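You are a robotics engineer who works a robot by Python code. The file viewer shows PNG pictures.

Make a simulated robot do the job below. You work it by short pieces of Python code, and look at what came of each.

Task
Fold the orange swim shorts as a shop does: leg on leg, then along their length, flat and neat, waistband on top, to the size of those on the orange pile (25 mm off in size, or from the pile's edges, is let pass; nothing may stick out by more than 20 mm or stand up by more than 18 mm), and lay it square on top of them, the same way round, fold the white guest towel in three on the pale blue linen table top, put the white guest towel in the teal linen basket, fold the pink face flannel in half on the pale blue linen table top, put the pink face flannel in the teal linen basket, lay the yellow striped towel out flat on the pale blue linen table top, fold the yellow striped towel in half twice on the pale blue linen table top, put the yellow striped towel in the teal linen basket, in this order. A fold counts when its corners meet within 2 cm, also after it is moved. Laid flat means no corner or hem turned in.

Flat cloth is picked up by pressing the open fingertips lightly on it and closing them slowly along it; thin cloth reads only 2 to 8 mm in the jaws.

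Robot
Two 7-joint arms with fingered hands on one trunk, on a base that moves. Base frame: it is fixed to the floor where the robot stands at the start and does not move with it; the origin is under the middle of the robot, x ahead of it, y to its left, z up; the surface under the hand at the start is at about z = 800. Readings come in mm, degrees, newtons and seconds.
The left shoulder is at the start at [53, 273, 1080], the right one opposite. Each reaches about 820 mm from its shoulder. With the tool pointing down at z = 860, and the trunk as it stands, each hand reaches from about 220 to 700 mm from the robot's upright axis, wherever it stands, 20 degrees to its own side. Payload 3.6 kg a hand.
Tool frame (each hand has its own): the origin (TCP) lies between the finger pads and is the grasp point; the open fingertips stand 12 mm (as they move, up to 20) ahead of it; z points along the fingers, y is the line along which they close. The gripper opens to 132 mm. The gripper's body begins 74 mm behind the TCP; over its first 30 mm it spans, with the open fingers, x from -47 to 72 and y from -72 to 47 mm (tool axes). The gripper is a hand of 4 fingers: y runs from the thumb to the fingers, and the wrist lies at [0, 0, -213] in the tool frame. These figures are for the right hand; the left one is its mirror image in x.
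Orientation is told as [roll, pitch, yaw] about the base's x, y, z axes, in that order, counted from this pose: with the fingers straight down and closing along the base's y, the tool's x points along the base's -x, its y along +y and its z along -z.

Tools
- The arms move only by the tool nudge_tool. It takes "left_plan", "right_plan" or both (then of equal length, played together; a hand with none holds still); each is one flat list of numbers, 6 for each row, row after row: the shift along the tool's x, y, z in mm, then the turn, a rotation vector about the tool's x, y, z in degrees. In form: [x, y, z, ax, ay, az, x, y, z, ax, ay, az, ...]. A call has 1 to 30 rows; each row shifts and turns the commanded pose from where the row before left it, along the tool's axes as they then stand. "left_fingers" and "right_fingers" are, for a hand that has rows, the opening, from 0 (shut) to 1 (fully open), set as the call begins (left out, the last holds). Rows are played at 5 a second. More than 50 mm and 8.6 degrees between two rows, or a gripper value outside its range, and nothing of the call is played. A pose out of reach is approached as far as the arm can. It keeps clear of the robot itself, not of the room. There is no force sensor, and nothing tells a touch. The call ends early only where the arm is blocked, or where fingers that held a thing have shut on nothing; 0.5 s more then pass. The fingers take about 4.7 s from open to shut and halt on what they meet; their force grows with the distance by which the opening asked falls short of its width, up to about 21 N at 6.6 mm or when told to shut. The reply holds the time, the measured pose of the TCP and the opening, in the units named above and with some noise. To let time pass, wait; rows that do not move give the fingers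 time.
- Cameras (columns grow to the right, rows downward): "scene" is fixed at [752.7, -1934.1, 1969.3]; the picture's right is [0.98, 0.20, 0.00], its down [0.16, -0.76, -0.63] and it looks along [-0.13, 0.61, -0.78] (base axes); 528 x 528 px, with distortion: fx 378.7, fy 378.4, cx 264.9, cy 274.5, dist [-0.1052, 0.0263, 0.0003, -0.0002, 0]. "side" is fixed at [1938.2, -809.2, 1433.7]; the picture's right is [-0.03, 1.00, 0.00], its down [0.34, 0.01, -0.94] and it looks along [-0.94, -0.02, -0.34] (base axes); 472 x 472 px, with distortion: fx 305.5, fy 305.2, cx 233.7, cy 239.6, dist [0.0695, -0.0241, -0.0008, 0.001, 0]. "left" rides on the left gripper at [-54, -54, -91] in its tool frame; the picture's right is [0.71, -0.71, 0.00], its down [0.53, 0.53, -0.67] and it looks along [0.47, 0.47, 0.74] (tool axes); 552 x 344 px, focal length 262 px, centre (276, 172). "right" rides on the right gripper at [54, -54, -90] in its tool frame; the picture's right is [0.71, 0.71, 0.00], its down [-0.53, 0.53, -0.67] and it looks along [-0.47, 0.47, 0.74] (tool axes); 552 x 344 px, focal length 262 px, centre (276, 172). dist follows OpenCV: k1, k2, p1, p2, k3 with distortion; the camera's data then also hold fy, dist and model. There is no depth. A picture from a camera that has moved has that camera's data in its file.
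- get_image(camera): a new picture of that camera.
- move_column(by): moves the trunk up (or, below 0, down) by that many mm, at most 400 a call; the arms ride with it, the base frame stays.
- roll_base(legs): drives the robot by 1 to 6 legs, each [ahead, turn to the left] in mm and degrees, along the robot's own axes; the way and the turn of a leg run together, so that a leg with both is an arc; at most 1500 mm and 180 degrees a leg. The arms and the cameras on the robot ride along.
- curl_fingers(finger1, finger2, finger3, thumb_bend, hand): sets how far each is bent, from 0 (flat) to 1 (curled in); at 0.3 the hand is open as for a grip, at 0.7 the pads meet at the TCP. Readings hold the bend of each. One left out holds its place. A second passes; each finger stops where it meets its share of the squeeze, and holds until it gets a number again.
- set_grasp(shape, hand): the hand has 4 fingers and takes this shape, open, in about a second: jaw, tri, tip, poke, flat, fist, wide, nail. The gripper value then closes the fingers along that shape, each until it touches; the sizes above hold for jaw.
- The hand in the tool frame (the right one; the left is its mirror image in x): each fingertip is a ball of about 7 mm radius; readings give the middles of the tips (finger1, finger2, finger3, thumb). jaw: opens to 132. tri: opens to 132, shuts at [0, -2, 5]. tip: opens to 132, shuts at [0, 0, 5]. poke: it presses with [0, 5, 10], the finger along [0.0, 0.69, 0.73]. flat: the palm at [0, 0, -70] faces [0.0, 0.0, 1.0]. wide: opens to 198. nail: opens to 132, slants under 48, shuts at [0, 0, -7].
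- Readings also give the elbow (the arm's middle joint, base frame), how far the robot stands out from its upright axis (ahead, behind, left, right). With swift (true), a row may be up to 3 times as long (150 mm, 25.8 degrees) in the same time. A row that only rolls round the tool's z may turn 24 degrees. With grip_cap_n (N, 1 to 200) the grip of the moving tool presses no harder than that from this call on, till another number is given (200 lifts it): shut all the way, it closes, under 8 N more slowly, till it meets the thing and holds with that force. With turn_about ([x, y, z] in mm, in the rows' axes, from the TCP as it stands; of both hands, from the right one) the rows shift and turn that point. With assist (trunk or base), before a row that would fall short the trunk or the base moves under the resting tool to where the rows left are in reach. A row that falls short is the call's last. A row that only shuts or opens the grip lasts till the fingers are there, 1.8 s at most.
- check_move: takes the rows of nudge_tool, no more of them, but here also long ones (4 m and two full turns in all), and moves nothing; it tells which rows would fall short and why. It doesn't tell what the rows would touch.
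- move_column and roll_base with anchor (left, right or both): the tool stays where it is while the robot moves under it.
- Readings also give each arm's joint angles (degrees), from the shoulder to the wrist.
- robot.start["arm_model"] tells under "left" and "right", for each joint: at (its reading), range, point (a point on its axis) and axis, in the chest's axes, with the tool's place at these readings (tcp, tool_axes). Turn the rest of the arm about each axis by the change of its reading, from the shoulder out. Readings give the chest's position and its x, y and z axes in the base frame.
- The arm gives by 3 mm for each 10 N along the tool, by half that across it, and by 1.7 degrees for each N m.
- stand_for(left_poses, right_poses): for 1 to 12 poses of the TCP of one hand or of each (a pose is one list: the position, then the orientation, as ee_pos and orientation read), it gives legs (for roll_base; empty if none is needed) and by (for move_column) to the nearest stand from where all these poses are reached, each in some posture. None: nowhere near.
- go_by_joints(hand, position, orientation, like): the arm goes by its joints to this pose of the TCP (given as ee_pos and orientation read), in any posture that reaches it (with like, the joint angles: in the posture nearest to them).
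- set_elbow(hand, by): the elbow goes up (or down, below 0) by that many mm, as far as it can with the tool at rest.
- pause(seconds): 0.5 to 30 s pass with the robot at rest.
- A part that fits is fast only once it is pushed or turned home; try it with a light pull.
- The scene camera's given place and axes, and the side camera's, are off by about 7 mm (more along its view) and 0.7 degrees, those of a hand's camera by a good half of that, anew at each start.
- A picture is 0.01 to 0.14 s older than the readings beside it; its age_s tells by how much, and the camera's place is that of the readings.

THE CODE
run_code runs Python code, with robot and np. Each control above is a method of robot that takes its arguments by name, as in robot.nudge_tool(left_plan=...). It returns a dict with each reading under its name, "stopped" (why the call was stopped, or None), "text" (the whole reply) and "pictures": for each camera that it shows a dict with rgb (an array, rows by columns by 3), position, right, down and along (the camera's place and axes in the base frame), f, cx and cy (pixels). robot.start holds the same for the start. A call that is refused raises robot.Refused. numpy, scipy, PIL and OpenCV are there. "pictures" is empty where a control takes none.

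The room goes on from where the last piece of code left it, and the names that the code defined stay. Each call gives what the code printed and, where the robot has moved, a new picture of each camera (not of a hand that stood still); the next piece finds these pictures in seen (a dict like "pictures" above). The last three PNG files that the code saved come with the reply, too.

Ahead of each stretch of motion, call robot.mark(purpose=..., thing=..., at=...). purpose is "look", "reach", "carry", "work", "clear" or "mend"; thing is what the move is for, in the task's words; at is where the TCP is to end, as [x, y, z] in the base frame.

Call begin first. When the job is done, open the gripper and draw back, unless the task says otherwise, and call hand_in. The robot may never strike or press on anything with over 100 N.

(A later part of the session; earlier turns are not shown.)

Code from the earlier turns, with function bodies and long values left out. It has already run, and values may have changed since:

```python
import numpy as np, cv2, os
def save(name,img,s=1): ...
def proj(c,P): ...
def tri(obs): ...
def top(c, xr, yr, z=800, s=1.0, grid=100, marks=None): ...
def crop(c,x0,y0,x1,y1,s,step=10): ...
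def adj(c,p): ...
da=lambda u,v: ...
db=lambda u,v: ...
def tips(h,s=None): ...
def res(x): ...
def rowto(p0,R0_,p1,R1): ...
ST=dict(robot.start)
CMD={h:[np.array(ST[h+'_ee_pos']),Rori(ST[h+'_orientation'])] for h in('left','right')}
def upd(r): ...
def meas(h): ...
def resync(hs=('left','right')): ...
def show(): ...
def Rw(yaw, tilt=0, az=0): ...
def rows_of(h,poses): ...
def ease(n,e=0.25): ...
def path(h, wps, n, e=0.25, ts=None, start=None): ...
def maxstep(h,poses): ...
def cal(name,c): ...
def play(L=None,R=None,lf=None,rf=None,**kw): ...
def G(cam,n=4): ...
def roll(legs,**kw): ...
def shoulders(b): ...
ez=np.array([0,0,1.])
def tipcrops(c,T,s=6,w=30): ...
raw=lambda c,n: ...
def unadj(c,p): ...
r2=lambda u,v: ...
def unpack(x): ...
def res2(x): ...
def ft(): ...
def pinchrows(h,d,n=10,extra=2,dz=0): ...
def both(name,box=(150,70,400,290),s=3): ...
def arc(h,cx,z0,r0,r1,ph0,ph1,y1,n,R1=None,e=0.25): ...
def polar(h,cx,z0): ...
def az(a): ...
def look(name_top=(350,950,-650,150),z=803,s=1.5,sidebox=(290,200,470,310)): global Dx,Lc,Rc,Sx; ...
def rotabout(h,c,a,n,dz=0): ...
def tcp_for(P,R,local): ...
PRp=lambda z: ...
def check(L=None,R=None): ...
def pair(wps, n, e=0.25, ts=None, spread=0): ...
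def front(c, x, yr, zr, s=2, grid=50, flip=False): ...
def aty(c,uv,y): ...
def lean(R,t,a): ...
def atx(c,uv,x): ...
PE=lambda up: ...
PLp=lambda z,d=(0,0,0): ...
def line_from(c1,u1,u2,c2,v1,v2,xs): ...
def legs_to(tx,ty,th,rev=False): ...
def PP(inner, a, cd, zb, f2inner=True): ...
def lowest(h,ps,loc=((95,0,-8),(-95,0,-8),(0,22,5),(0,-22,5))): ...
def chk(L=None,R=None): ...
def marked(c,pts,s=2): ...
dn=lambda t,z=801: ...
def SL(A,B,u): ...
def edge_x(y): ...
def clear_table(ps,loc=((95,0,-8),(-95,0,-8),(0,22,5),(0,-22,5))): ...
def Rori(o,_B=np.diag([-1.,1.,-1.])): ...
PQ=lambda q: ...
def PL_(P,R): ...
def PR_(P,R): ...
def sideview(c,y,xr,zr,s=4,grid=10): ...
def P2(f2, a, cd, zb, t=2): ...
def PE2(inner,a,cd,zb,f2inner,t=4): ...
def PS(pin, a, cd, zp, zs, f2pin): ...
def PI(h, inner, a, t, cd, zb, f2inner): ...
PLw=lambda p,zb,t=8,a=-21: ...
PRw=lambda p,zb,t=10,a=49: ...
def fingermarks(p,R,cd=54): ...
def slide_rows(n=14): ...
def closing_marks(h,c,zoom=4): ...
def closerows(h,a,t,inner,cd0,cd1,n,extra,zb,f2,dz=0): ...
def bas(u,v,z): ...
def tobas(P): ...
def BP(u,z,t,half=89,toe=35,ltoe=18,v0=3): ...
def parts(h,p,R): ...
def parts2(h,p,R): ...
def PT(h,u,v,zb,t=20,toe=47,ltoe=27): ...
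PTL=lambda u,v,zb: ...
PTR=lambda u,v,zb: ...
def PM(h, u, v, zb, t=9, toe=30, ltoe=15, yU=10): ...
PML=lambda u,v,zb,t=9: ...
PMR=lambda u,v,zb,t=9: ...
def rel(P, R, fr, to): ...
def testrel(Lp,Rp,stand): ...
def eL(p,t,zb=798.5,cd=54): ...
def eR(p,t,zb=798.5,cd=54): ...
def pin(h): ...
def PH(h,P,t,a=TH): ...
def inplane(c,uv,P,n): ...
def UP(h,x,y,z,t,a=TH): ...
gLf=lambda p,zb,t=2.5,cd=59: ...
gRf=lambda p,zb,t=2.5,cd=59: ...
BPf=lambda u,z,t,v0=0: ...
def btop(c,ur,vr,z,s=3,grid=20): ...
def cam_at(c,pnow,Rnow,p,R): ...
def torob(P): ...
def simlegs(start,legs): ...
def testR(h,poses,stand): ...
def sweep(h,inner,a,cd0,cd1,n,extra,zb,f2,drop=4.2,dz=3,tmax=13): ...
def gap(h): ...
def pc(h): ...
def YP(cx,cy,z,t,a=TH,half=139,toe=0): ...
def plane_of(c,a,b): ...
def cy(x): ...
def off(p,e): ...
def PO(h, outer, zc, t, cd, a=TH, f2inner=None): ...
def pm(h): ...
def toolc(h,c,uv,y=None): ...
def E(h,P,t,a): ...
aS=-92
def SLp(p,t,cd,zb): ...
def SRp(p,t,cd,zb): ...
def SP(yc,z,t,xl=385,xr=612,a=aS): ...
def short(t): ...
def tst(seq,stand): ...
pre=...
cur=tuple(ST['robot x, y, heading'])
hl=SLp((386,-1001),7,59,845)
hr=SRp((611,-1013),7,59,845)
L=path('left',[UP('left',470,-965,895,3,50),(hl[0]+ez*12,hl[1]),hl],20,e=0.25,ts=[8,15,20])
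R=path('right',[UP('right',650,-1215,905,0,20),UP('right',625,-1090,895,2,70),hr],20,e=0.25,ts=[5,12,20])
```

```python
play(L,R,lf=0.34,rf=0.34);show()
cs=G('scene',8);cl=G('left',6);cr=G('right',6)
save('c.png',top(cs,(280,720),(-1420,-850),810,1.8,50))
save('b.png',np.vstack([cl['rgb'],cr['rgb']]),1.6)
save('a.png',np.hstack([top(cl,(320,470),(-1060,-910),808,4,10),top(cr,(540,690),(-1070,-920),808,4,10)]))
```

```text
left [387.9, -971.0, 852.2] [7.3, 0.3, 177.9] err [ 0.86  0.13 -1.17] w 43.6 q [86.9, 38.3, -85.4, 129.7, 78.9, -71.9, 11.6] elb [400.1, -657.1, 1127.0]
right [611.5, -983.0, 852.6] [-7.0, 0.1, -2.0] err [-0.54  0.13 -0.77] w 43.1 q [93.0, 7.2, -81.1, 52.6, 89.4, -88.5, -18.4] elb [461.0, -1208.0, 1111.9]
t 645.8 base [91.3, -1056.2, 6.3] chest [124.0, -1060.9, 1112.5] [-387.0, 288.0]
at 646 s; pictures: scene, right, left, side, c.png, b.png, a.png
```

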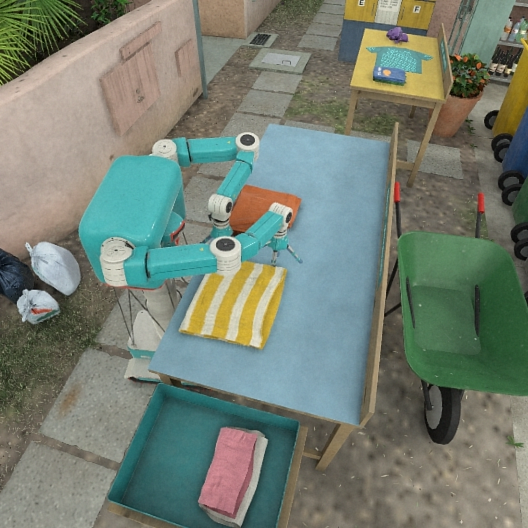

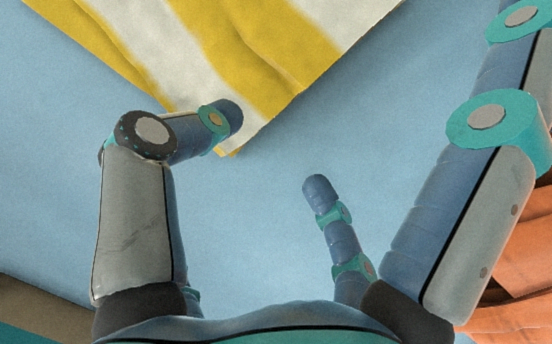

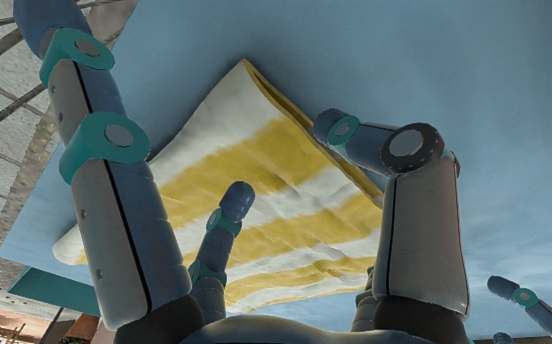

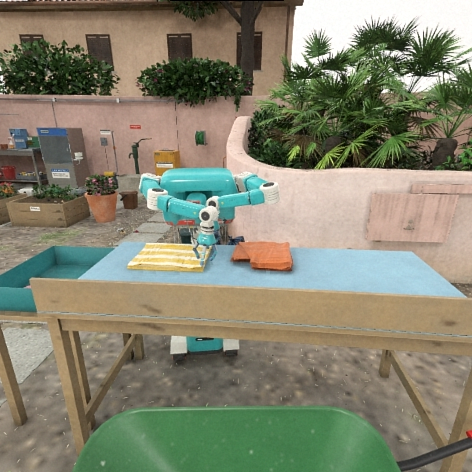

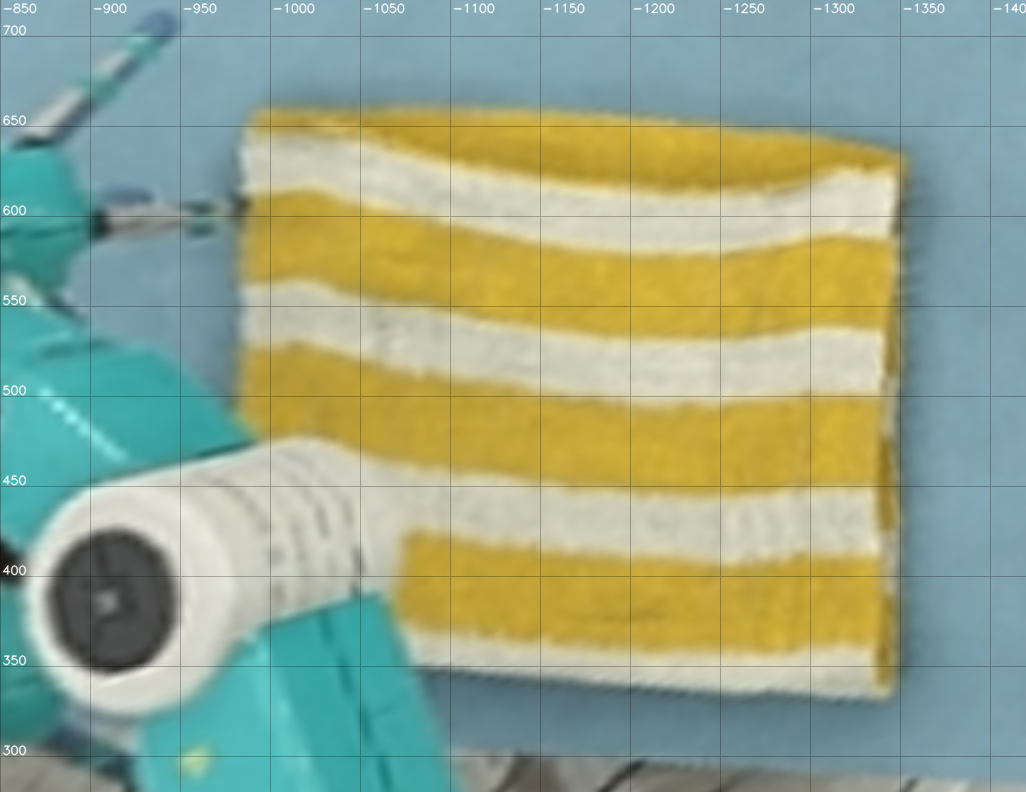

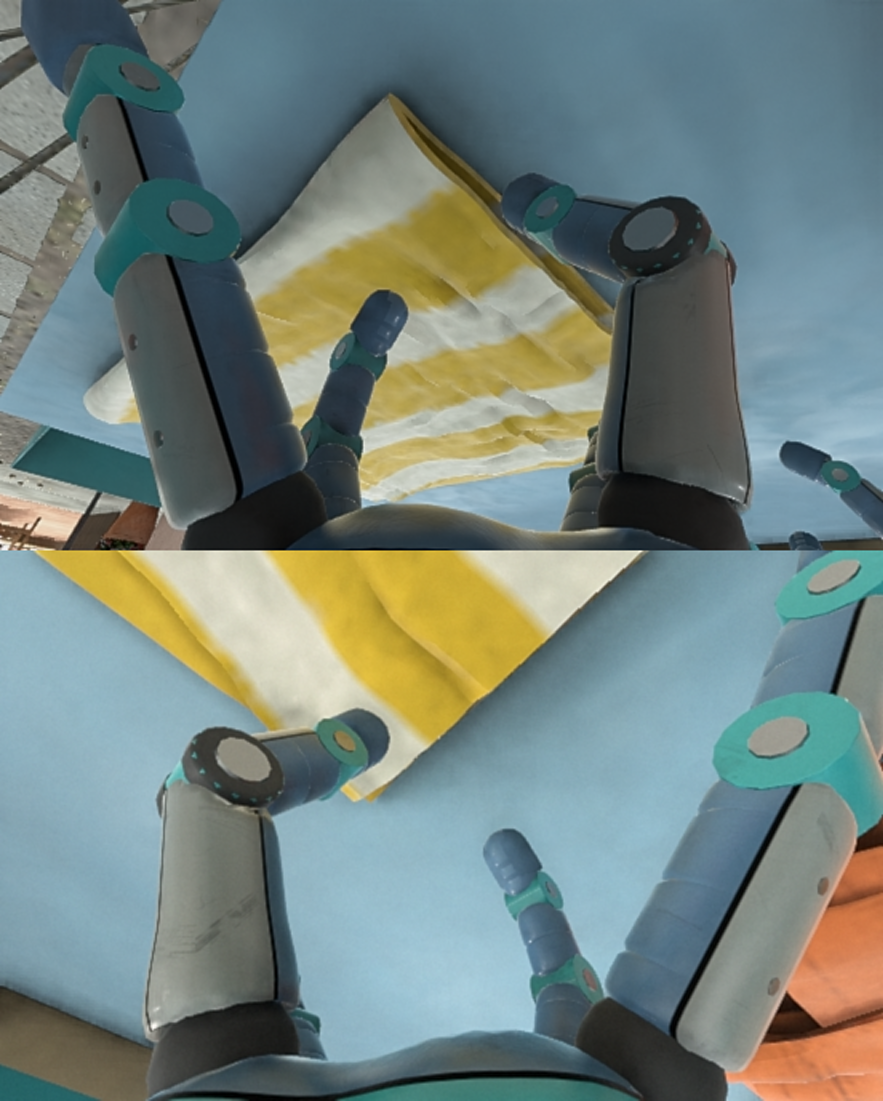

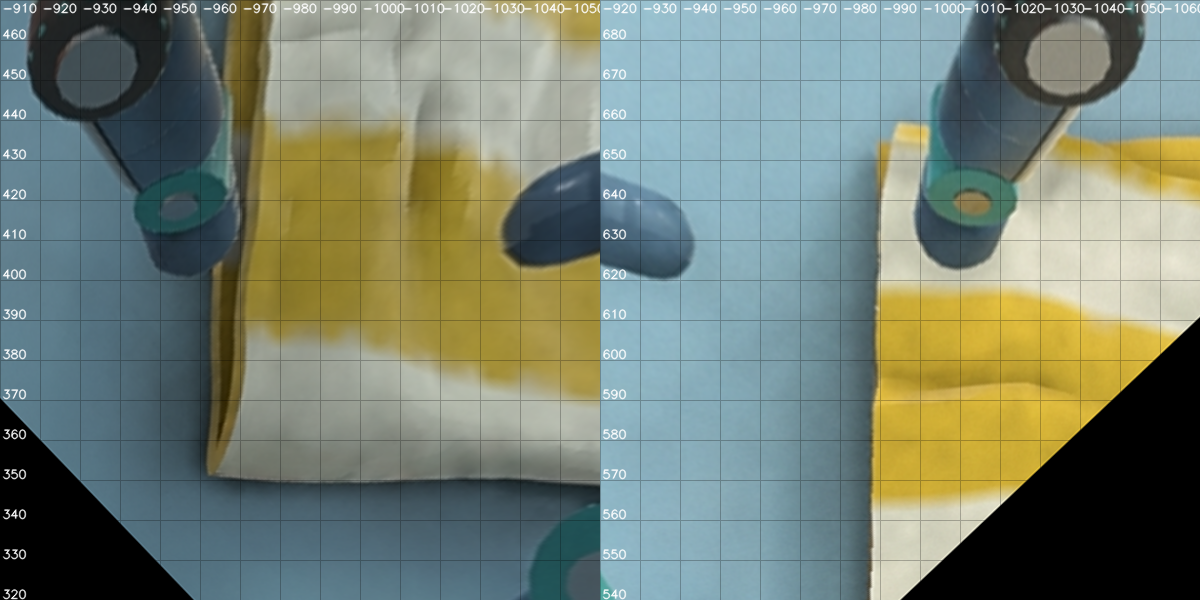

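```python
eLr=meas('left')[0]-CMD['left'][0];eRr=meas('right')[0]-CMD['right'][0]
il=(386,-1000);ir=(615,-1024)
gl=off(SLp(il,7,58,806),eLr);gr=off(SRp(ir,7,58,805.5),eRr)
L=path('left',[(gl[0]+ez*16,gl[1]),gl],7,e=0.35,ts=[3.5,7]);R=path('right',[(gr[0]+ez*16,gr[1]),gr],7,e=0.35,ts=[3.5,7])
if check(L,R):
    play(L,R);show();print(tips('left',ST).round(1),tips('right',ST).round(1),gap('left'),gap('right'))
    cl=G('left',6);cr=G('right',6)
    save('b.png',np.hstack([crop(cl,170,50,390,260,3,20),crop(cr,170,50,390,260,3,20)]))
```

```text
left n 7 max step 7.4 0.0
right n 7 max step 9.0 0.0
every row is in reach
left [387.5, -970.3, 815.5] [7.3, 0.3, 177.9] err [ 1.33  0.45 -0.1 ] w 44.0 q [82.8, 36.5, -89.1, 127.6, 72.8, -70.3, 11.4] elb [399.1, -659.1, 1100.1]
right [616.1, -994.2, 814.7] [-7.0, 0.1, -1.9] err [-0.47  0.55  0.  ] w 43.7 q [89.0, 6.9, -82.4, 51.3, 86.8, -85.5, -19.9] elb [460.0, -1212.9, 1089.9]
t 647.7 base [91.3, -1056.2, 6.3] chest [123.5, -1061.1, 1112.5] [-387.0, 288.0]
[[  295.5  -966.    820.5]
 [  386.4 -1000.1   813.4]
 [  482.1  -972.    824.4]
 [  388.1  -942.6   806.9]] [[  520.   -989.9   824.8]
 [  617.7  -966.8   806.8]
 [  712.2  -996.5   823.3]
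 [  614.9 -1023.1   812.7]] 57.9 56.7
at 648 s; pictures: scene, right, left, side, b.png
```

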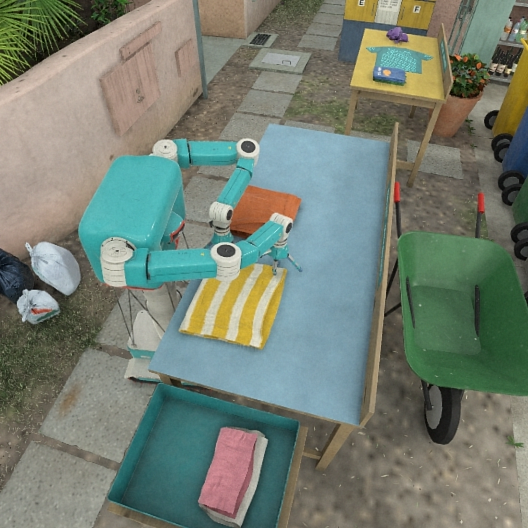

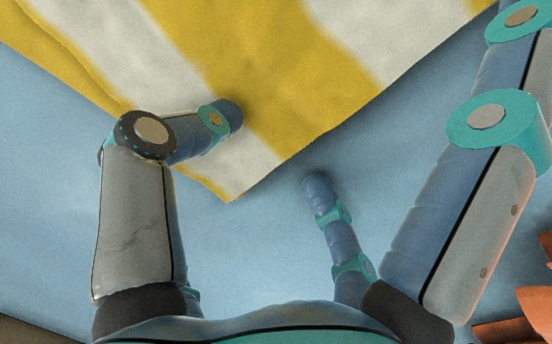

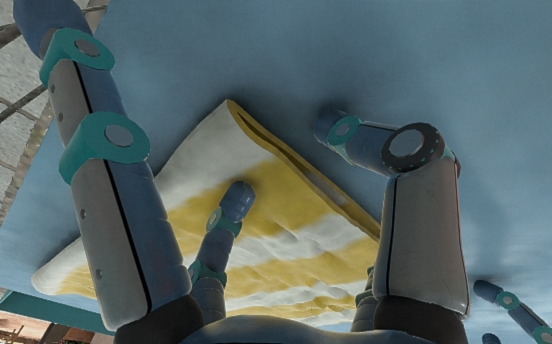

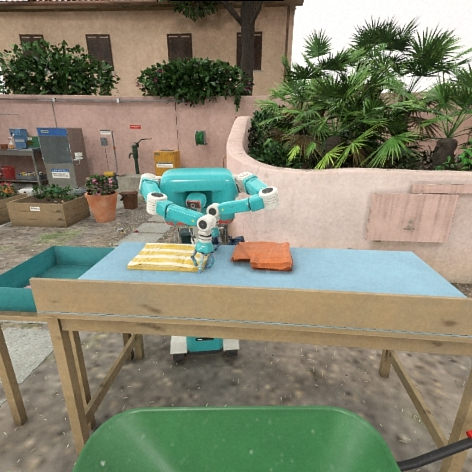

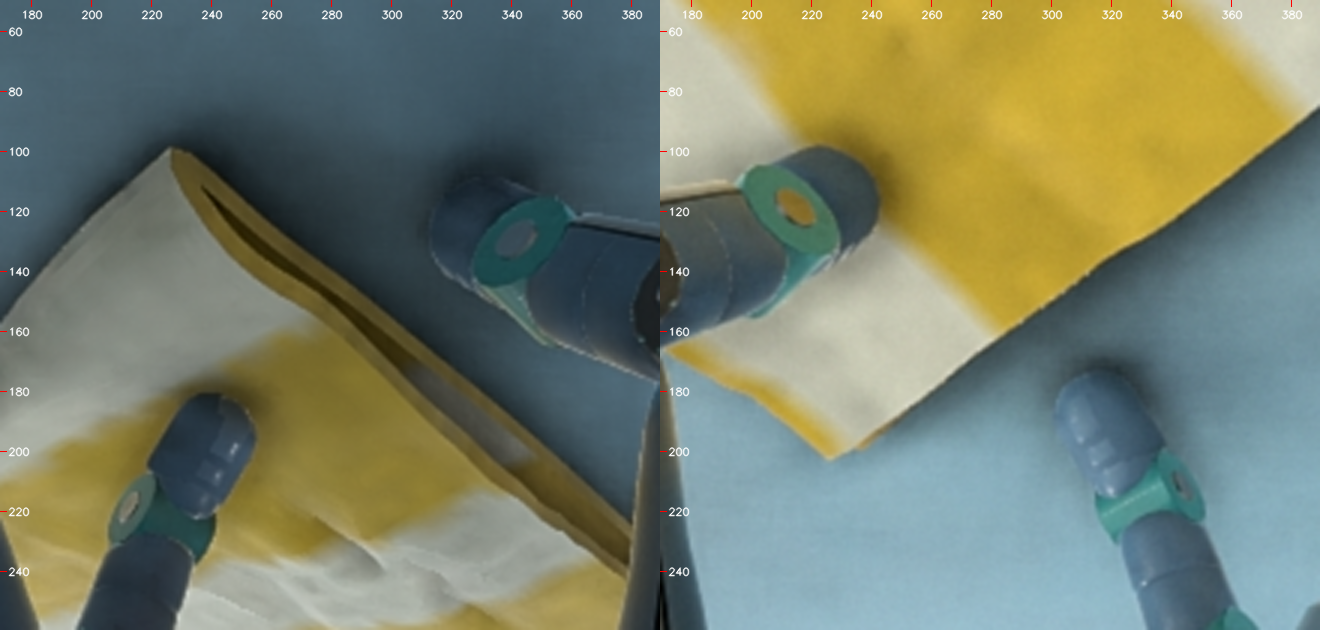

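```python
L=[off(SLp(il,7,58,805),eLr)]+[off(p,eLr) for p in sweep('left',il,aS,58,21,7,3,805,True,drop=7,dz=2,tmax=18)]
R=[off(SRp(ir,7,58,804.3),eRr)]+[off(p,eRr) for p in sweep('right',ir,aS,58,21,7,3,804.3,False,drop=7,dz=2,tmax=18)]
if check(L,R):
    play(L[:1],R[:1]);play(L[1:],R[1:],lf=0,rf=0);show();print(tips('left',ST).round(1),tips('right',ST).round(1),gap('left'),gap('right'),ST['left_bend'],ST['right_bend'])
    cl=G('left',6);cr=G('right',6)
    save('b.png',np.hstack([crop(cl,170,50,390,260,3,20),crop(cr,170,50,390,260,3,20)]))
```

```text
left n 11 max step 2.8 2.6
right n 11 max step 2.8 2.6
every row is in reach
left [387.0, -988.5, 816.4] [18.3, 0.1, 178.1] err [ 1.45  0.1  -0.28] w 0.0 q [77.5, 40.3, -86.6, 129.0, 69.0, -62.0, 8.6] elb [385.0, -632.9, 1079.9]
right [616.0, -1012.2, 814.6] [-18.5, 0.3, -2.0] err [ 0.05  0.4  -0.98] w 13.6 q [90.7, -0.3, -85.6, 39.4, 85.8, -94.1, -24.3] elb [442.9, -1177.0, 1087.0]
t 650.9 base [91.3, -1056.2, 6.3] chest [123.9, -1061.4, 1112.5] [-387.0, 288.0]
[[ 299.  -984.7  819.4]
 [ 386.9 -999.3  812.2]
 [ 474.8 -990.6  820.1]
 [ 387.2 -985.9  808.5]] [[  532.4 -1009.5   814.7]
 [  617.  -1002.1   808.5]
 [  698.2 -1015.6   813.2]
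 [  616.4 -1016.5   815.4]] 13.9 16.0 [0.15, 0.68, 0.13, 0.7] [0.2, 0.68, 0.21, 0.68]
at 651 s; pictures: scene, right, left, side, b.png
```

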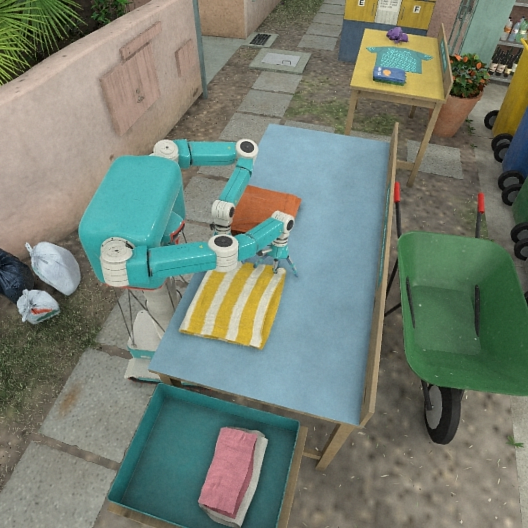

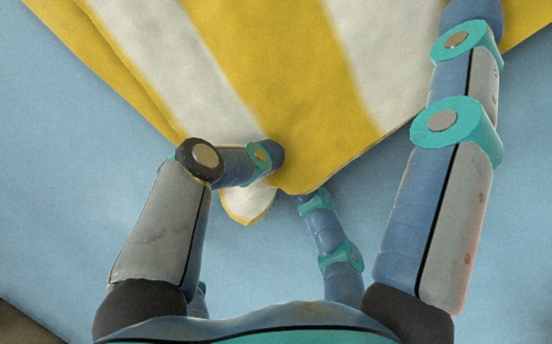

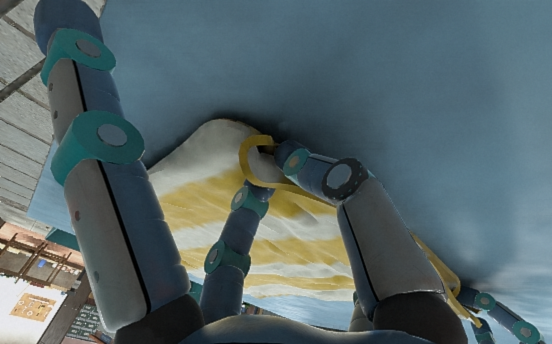

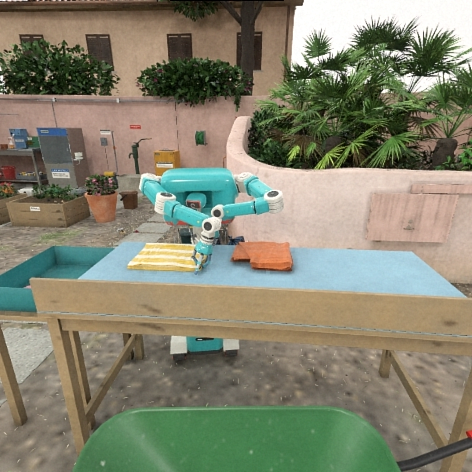

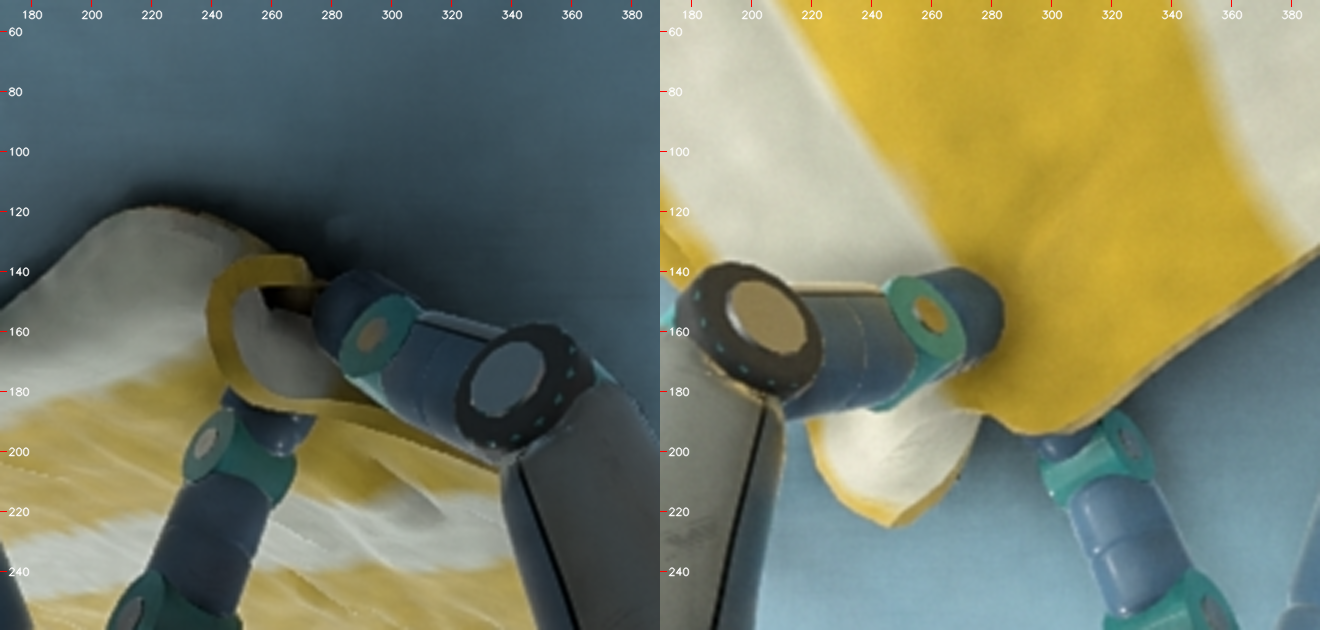

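```python
cl=G('left',16);cd_=G('side',12);cs=G('scene',12)
im=crop(cl,400,220,552,344,7,20);im=np.clip(im.astype(float)*1.6,0,255).astype(np.uint8);save('a.png',im)
save('b.png',np.hstack([crop(cd_,180,240,220,280,14,10),crop(cs,255,245,295,285,14,10)]))
im=crop(cl,200,100,340,230,7,20);save('c.png',np.clip(im.astype(float)*1.8,0,255).astype(np.uint8))
print([proj(cl,p).round() for p in tips('right',ST)])
```

```text
[array([399., 276.]), array([455., 300.]), array([474., 327.]), array([439., 307.])]
at 651 s; pictures: a.png, b.png, c.png
```

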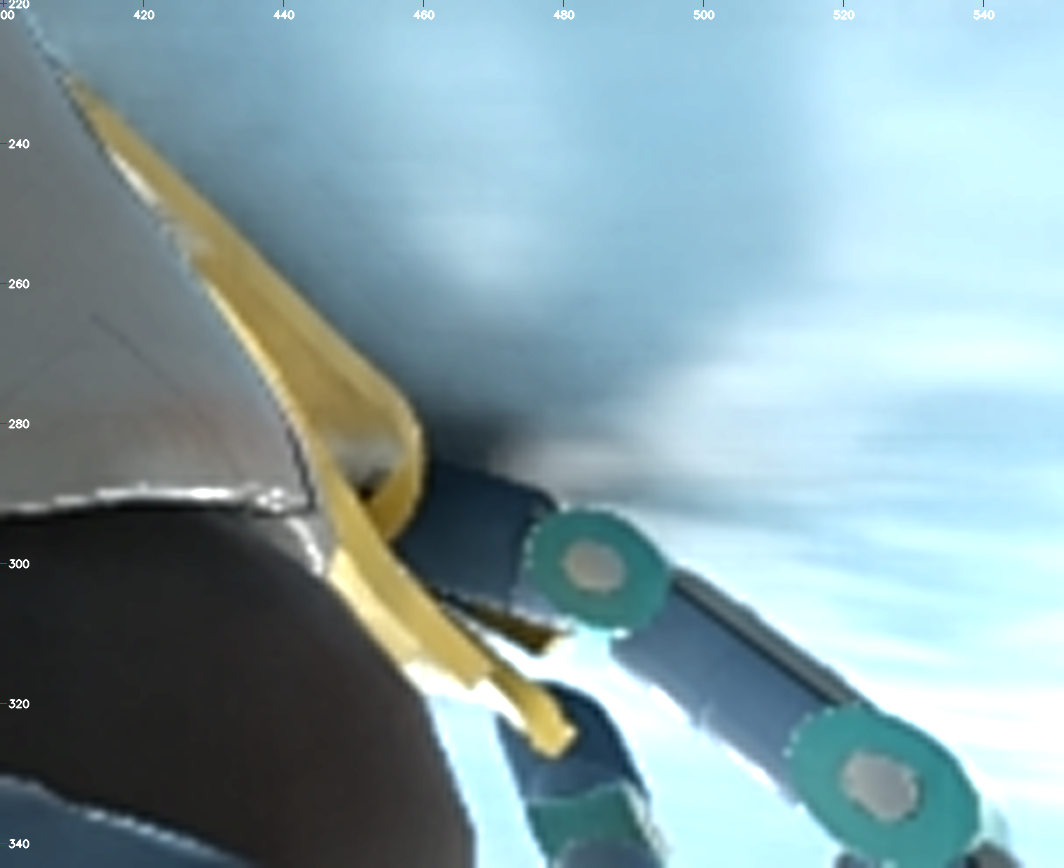

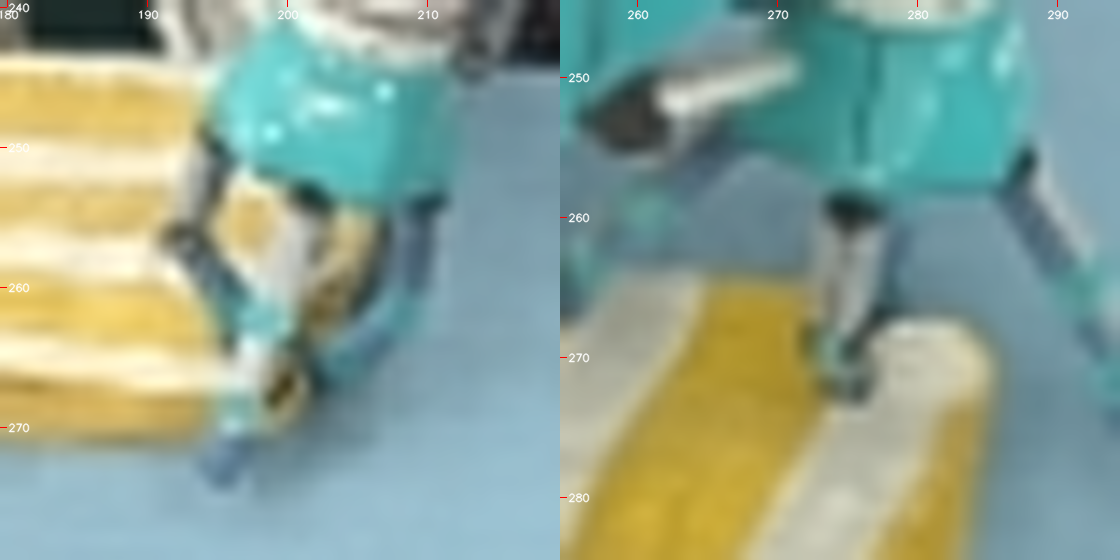

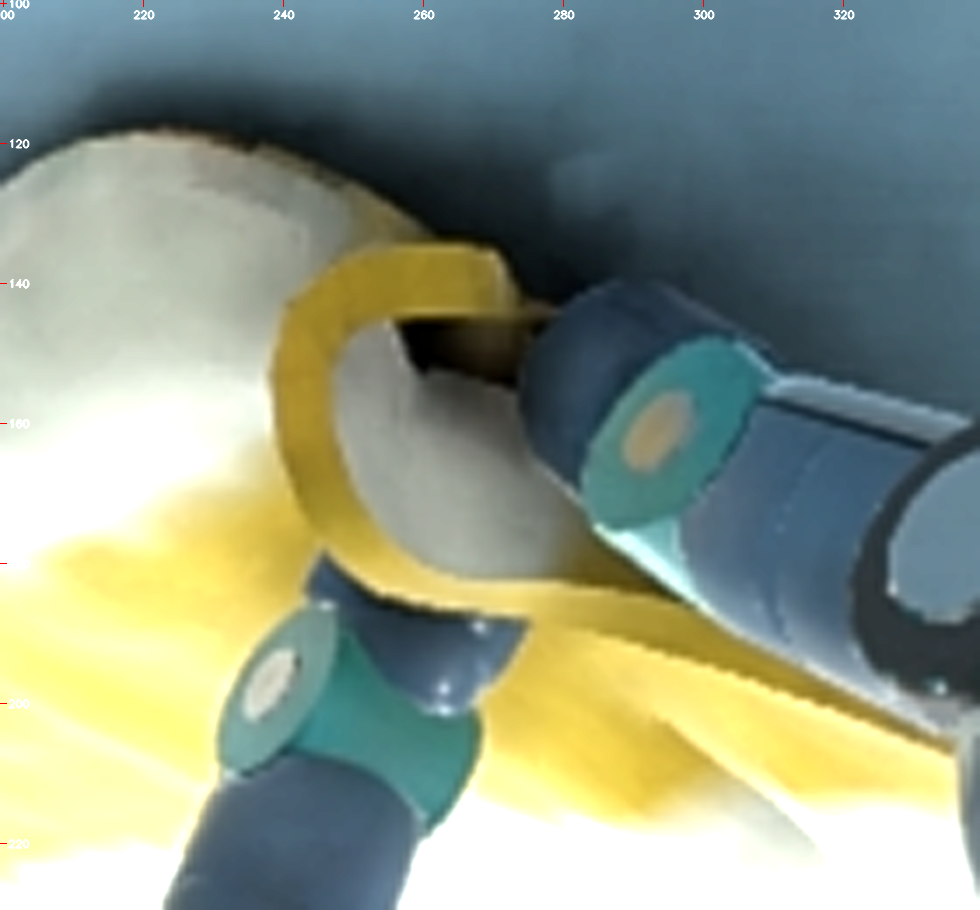

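```python
kL=pin('left');kR=pin('right');print(kL,kR,pm('left'),pm('right'))
def SQ(pl,pr,t,a=aS):
    RL=lean(Rw(a-90),t,a);RR=lean(Rw(a+90),t,a)
    return (tcp_for(pl,RL,kL),RL),(tcp_for(pr,RR,kR),RR)
W=[SQ((386,-996,860),(613,-1010,860),12)]
L=path('left',[w[0] for w in W],6,e=0.35);R=path('right',[w[1] for w in W],6,e=0.35)
if check(L,R):
    robot.mark(purpose='work',thing='yellow striped towel',at=[590.,-1160.,830.])
    play(L,R);show();print(gap('left'),gap('right'))
    cl=G('left',8);cr=G('right',6);cd_=G('side',8)
    save('a.png',np.clip(cl['rgb'].astype(float)*1.4,0,255).astype(np.uint8),2)
    save('b.png',crop(cr,170,50,390,260,4,20))
    save('c.png',crop(cd_,160,230,220,280,14,10))
```

```text
[0.15 1.95 7.05] [-0.6   3.65  1.6 ] [ 387.03 -992.57  810.32] [  616.69 -1009.27   811.92]
left n 6 max step 10.2 1.2
right n 6 max step 9.6 1.2
every row is in reach
left [387.3, -992.0, 864.8] [12.1, 0.0, 178.0] err [ 1.33  0.62 -1.69] w 0.0 q [86.1, 37.8, -82.6, 129.5, 79.3, -69.6, 11.7] elb [399.9, -659.0, 1124.1]
right [612.1, -1012.9, 861.6] [-12.3, 0.0, -1.8] err [-0.19  0.31 -0.72] w 13.6 q [93.9, 9.9, -82.8, 55.9, 89.8, -92.8, -17.8] elb [465.3, -1219.9, 1121.0]
t 652.6 base [91.3, -1056.2, 6.3] chest [124.0, -1061.0, 1113.0] [-387.0, 288.0]
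13.9 16.0
at 653 s; pictures: scene, right, left, side, a.png, b.png, c.png
```

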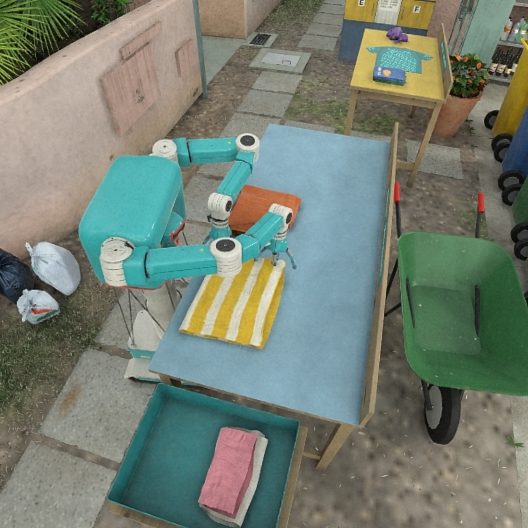

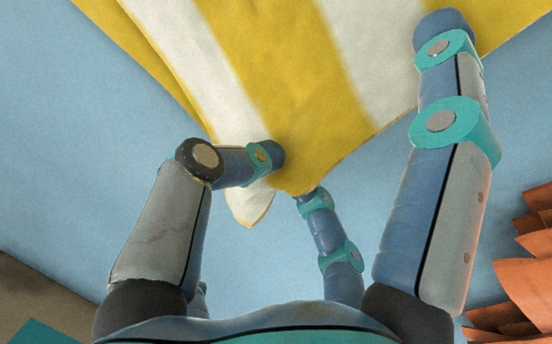

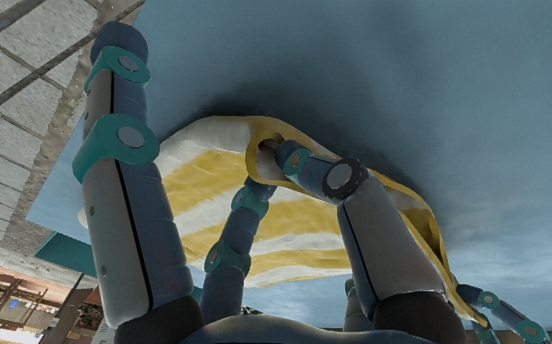

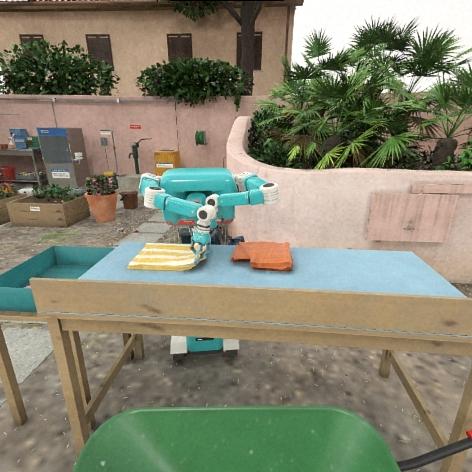

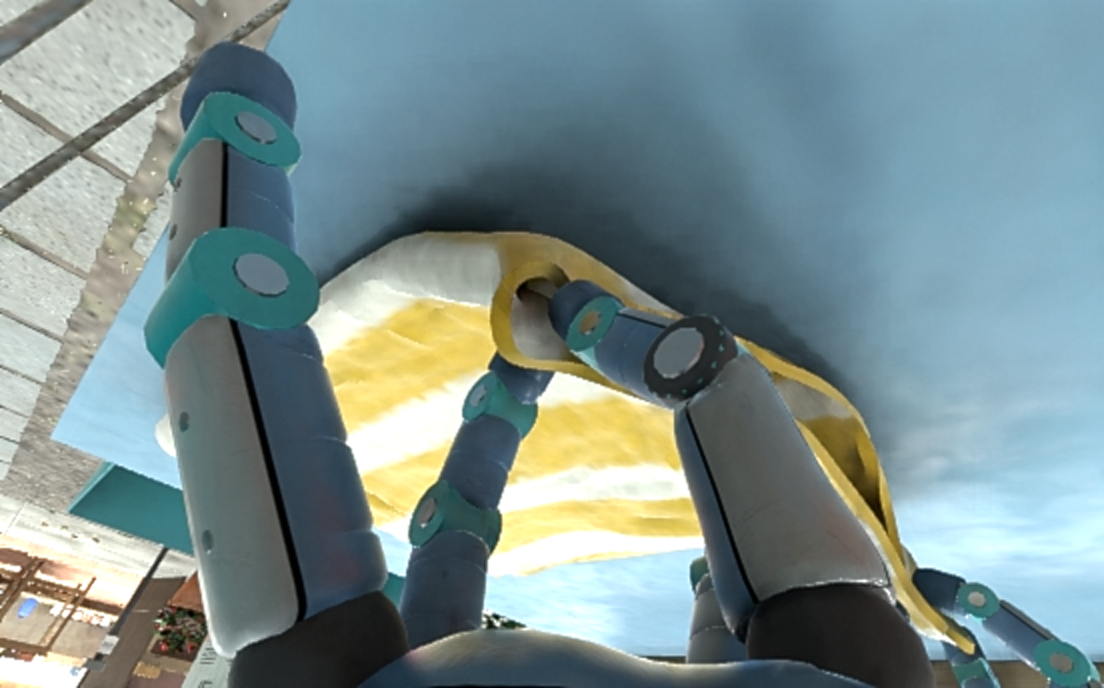

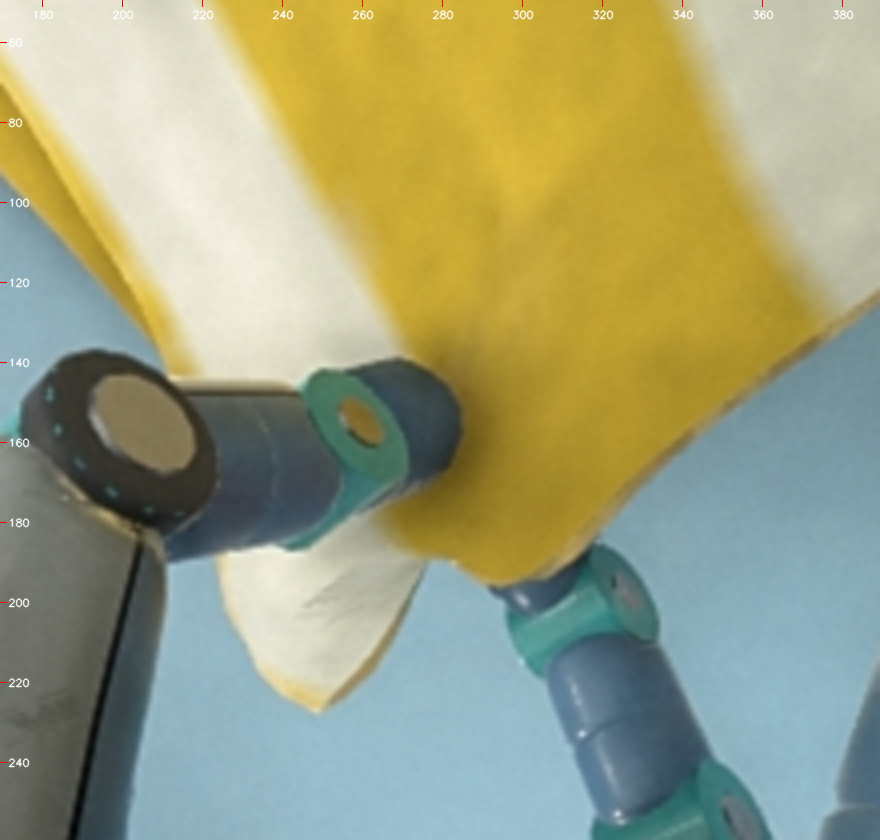

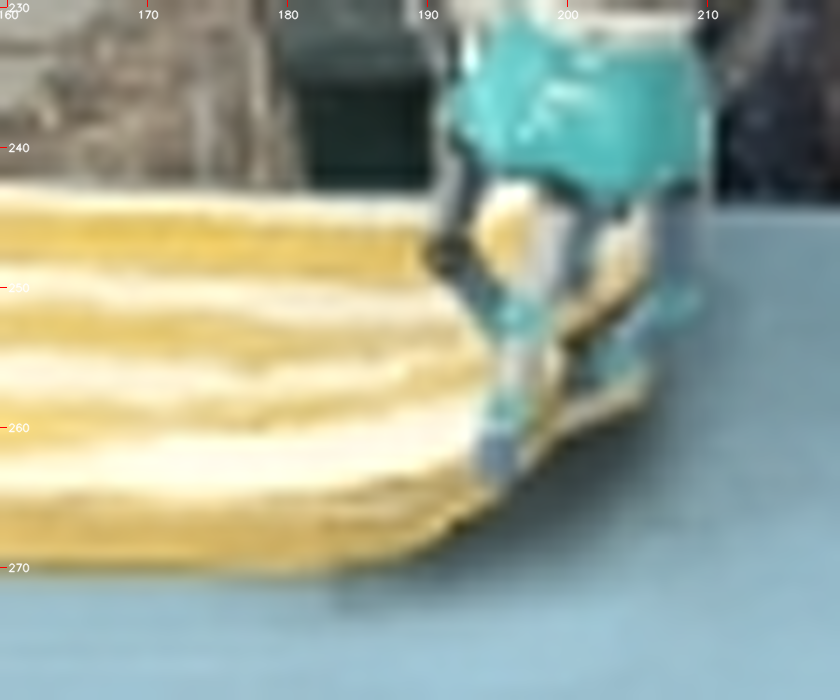

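```python
cl=G('left',24);cd_=G('side',24);cs=G('scene',24);cr=G('right',8)
im=crop(cl,410,230,530,344,9,10);save('a.png',np.clip(im.astype(float)*1.6,0,255).astype(np.uint8))
save('b.png',np.hstack([crop(cd_,185,242,215,272,20,5),crop(cs,265,248,295,278,20,5)]))
P=pm('right');print(P,proj(cl,P),proj(cd_,P),proj(cs,P),tips('right',ST))
X,r=tri([(cr,(249,227)),(cl,(485,323))]);print(X,r,X-P)
```

```text
[  612.8  -1009.7    859.26] [449.07 303.23] [197.78 254.88] [274.62 262.69] [[  535.42 -1011.06   858.04]
 [  613.14 -1002.15   856.59]
 [  687.5  -1017.14   857.71]
 [  612.46 -1017.24   861.93]]
[ 648.58 -996.87  866.52] [1.2, 1.2] [35.78 12.82  7.26]
at 653 s; pictures: a.png, b.png
```

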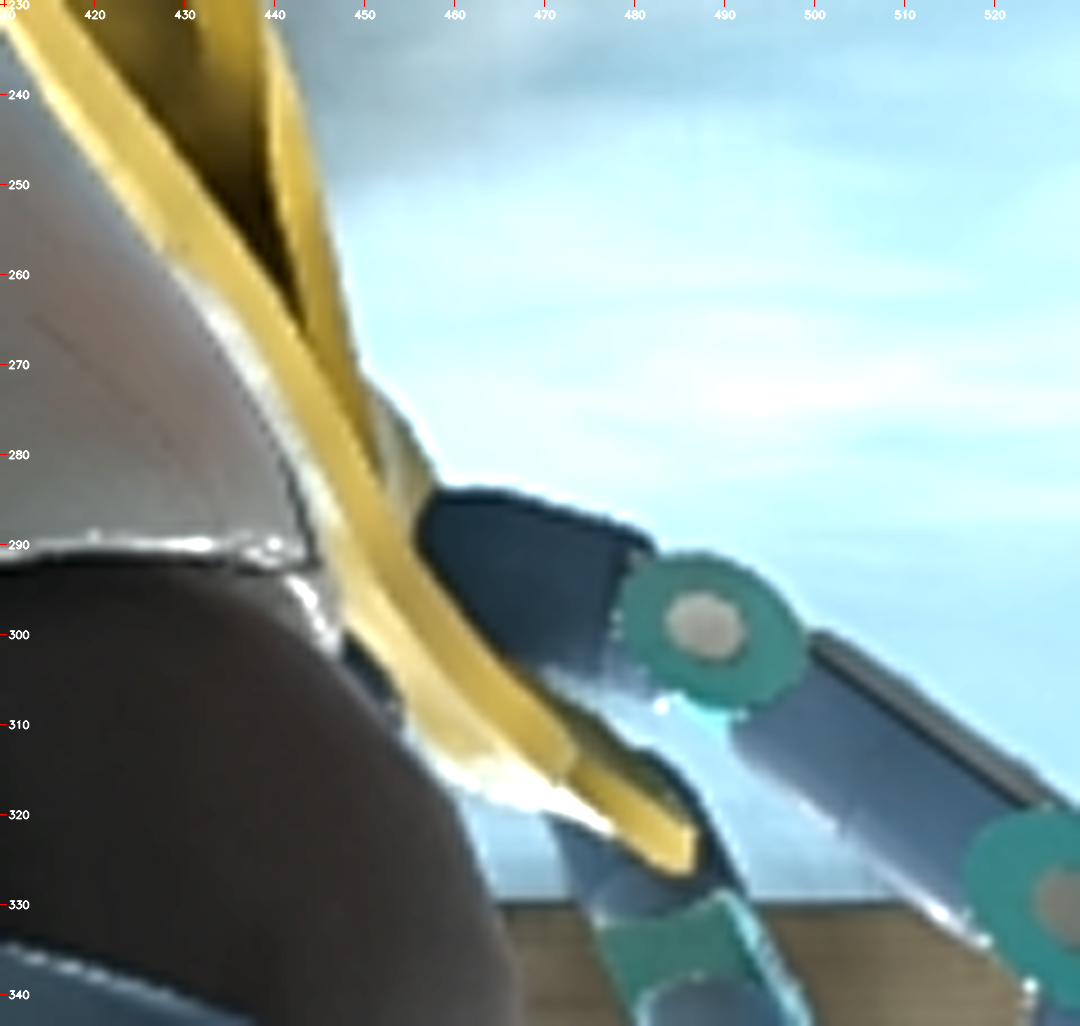

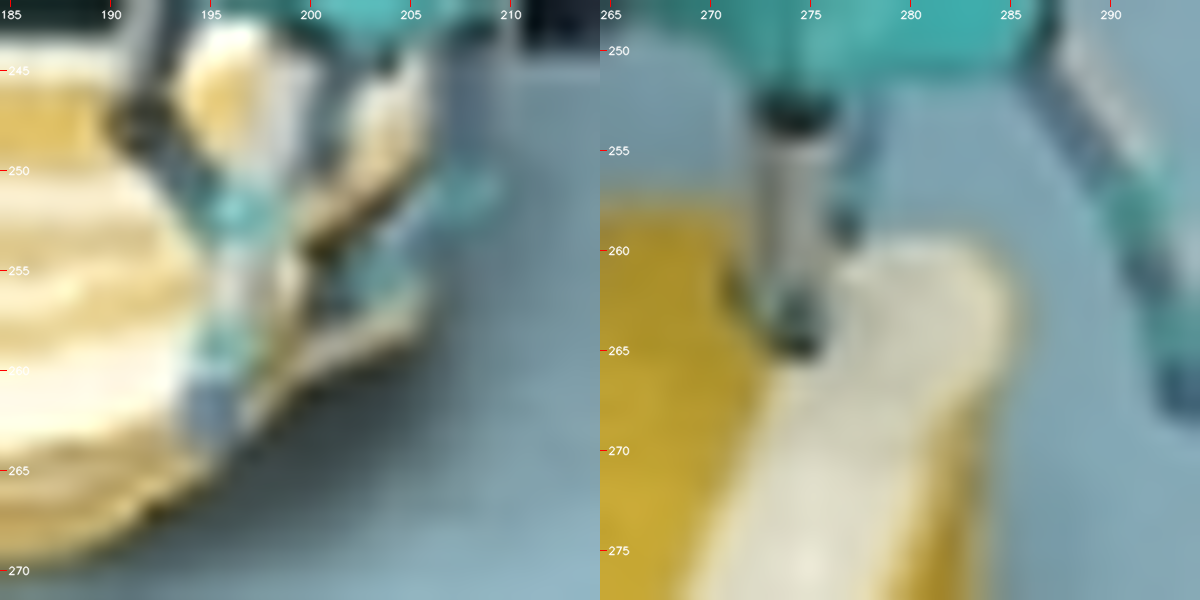

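```python
W=[SQ((386,-998,940),(613,-1012,940),9),SQ((386,-1000,1026),(613,-1014,1026),3)]
L=path('left',[w[0] for w in W],12,e=0.3);R=path('right',[w[1] for w in W],12,e=0.3)
if check(L,R):
    play(L,R);show();print(gap('left'),gap('right'))
    cl=G('left',8);cr=G('right',6);cd_=G('side',8);cs=G('scene',8)
    save('a.png',np.vstack([np.clip(cl['rgb'].astype(float)*1.3,0,255).astype(np.uint8),cr['rgb']]),1.6)
    save('b.png',top(cs,(280,720),(-1420,-850),808,1.8,50))
    save('c.png',crop(cd_,150,190,230,280,10,10))
```

```text
left n 12 max step 16.7 1.2
right n 12 max step 16.6 1.2
every row is in reach
left [386.9, -996.6, 1031.0] [3.1, 0.3, 178.2] err [ 0.97  1.08 -1.94] w 0.0 q [107.1, 38.5, -67.2, 122.7, 110.1, -85.7, 9.9] elb [390.0, -691.0, 1243.0]
right [612.2, -1016.3, 1027.2] [-3.1, 0.1, -2.0] err [-0.08  1.24 -0.59] w 13.5 q [105.1, 21.3, -71.3, 63.7, 98.8, -100.5, -16.8] elb [468.1, -1259.0, 1205.8]
t 655.5 base [91.3, -1056.2, 6.3] chest [124.2, -1061.2, 1112.6] [-387.0, 288.0]
12.9 14.7
at 656 s; pictures: scene, right, left, side, a.png, b.png, c.png
```

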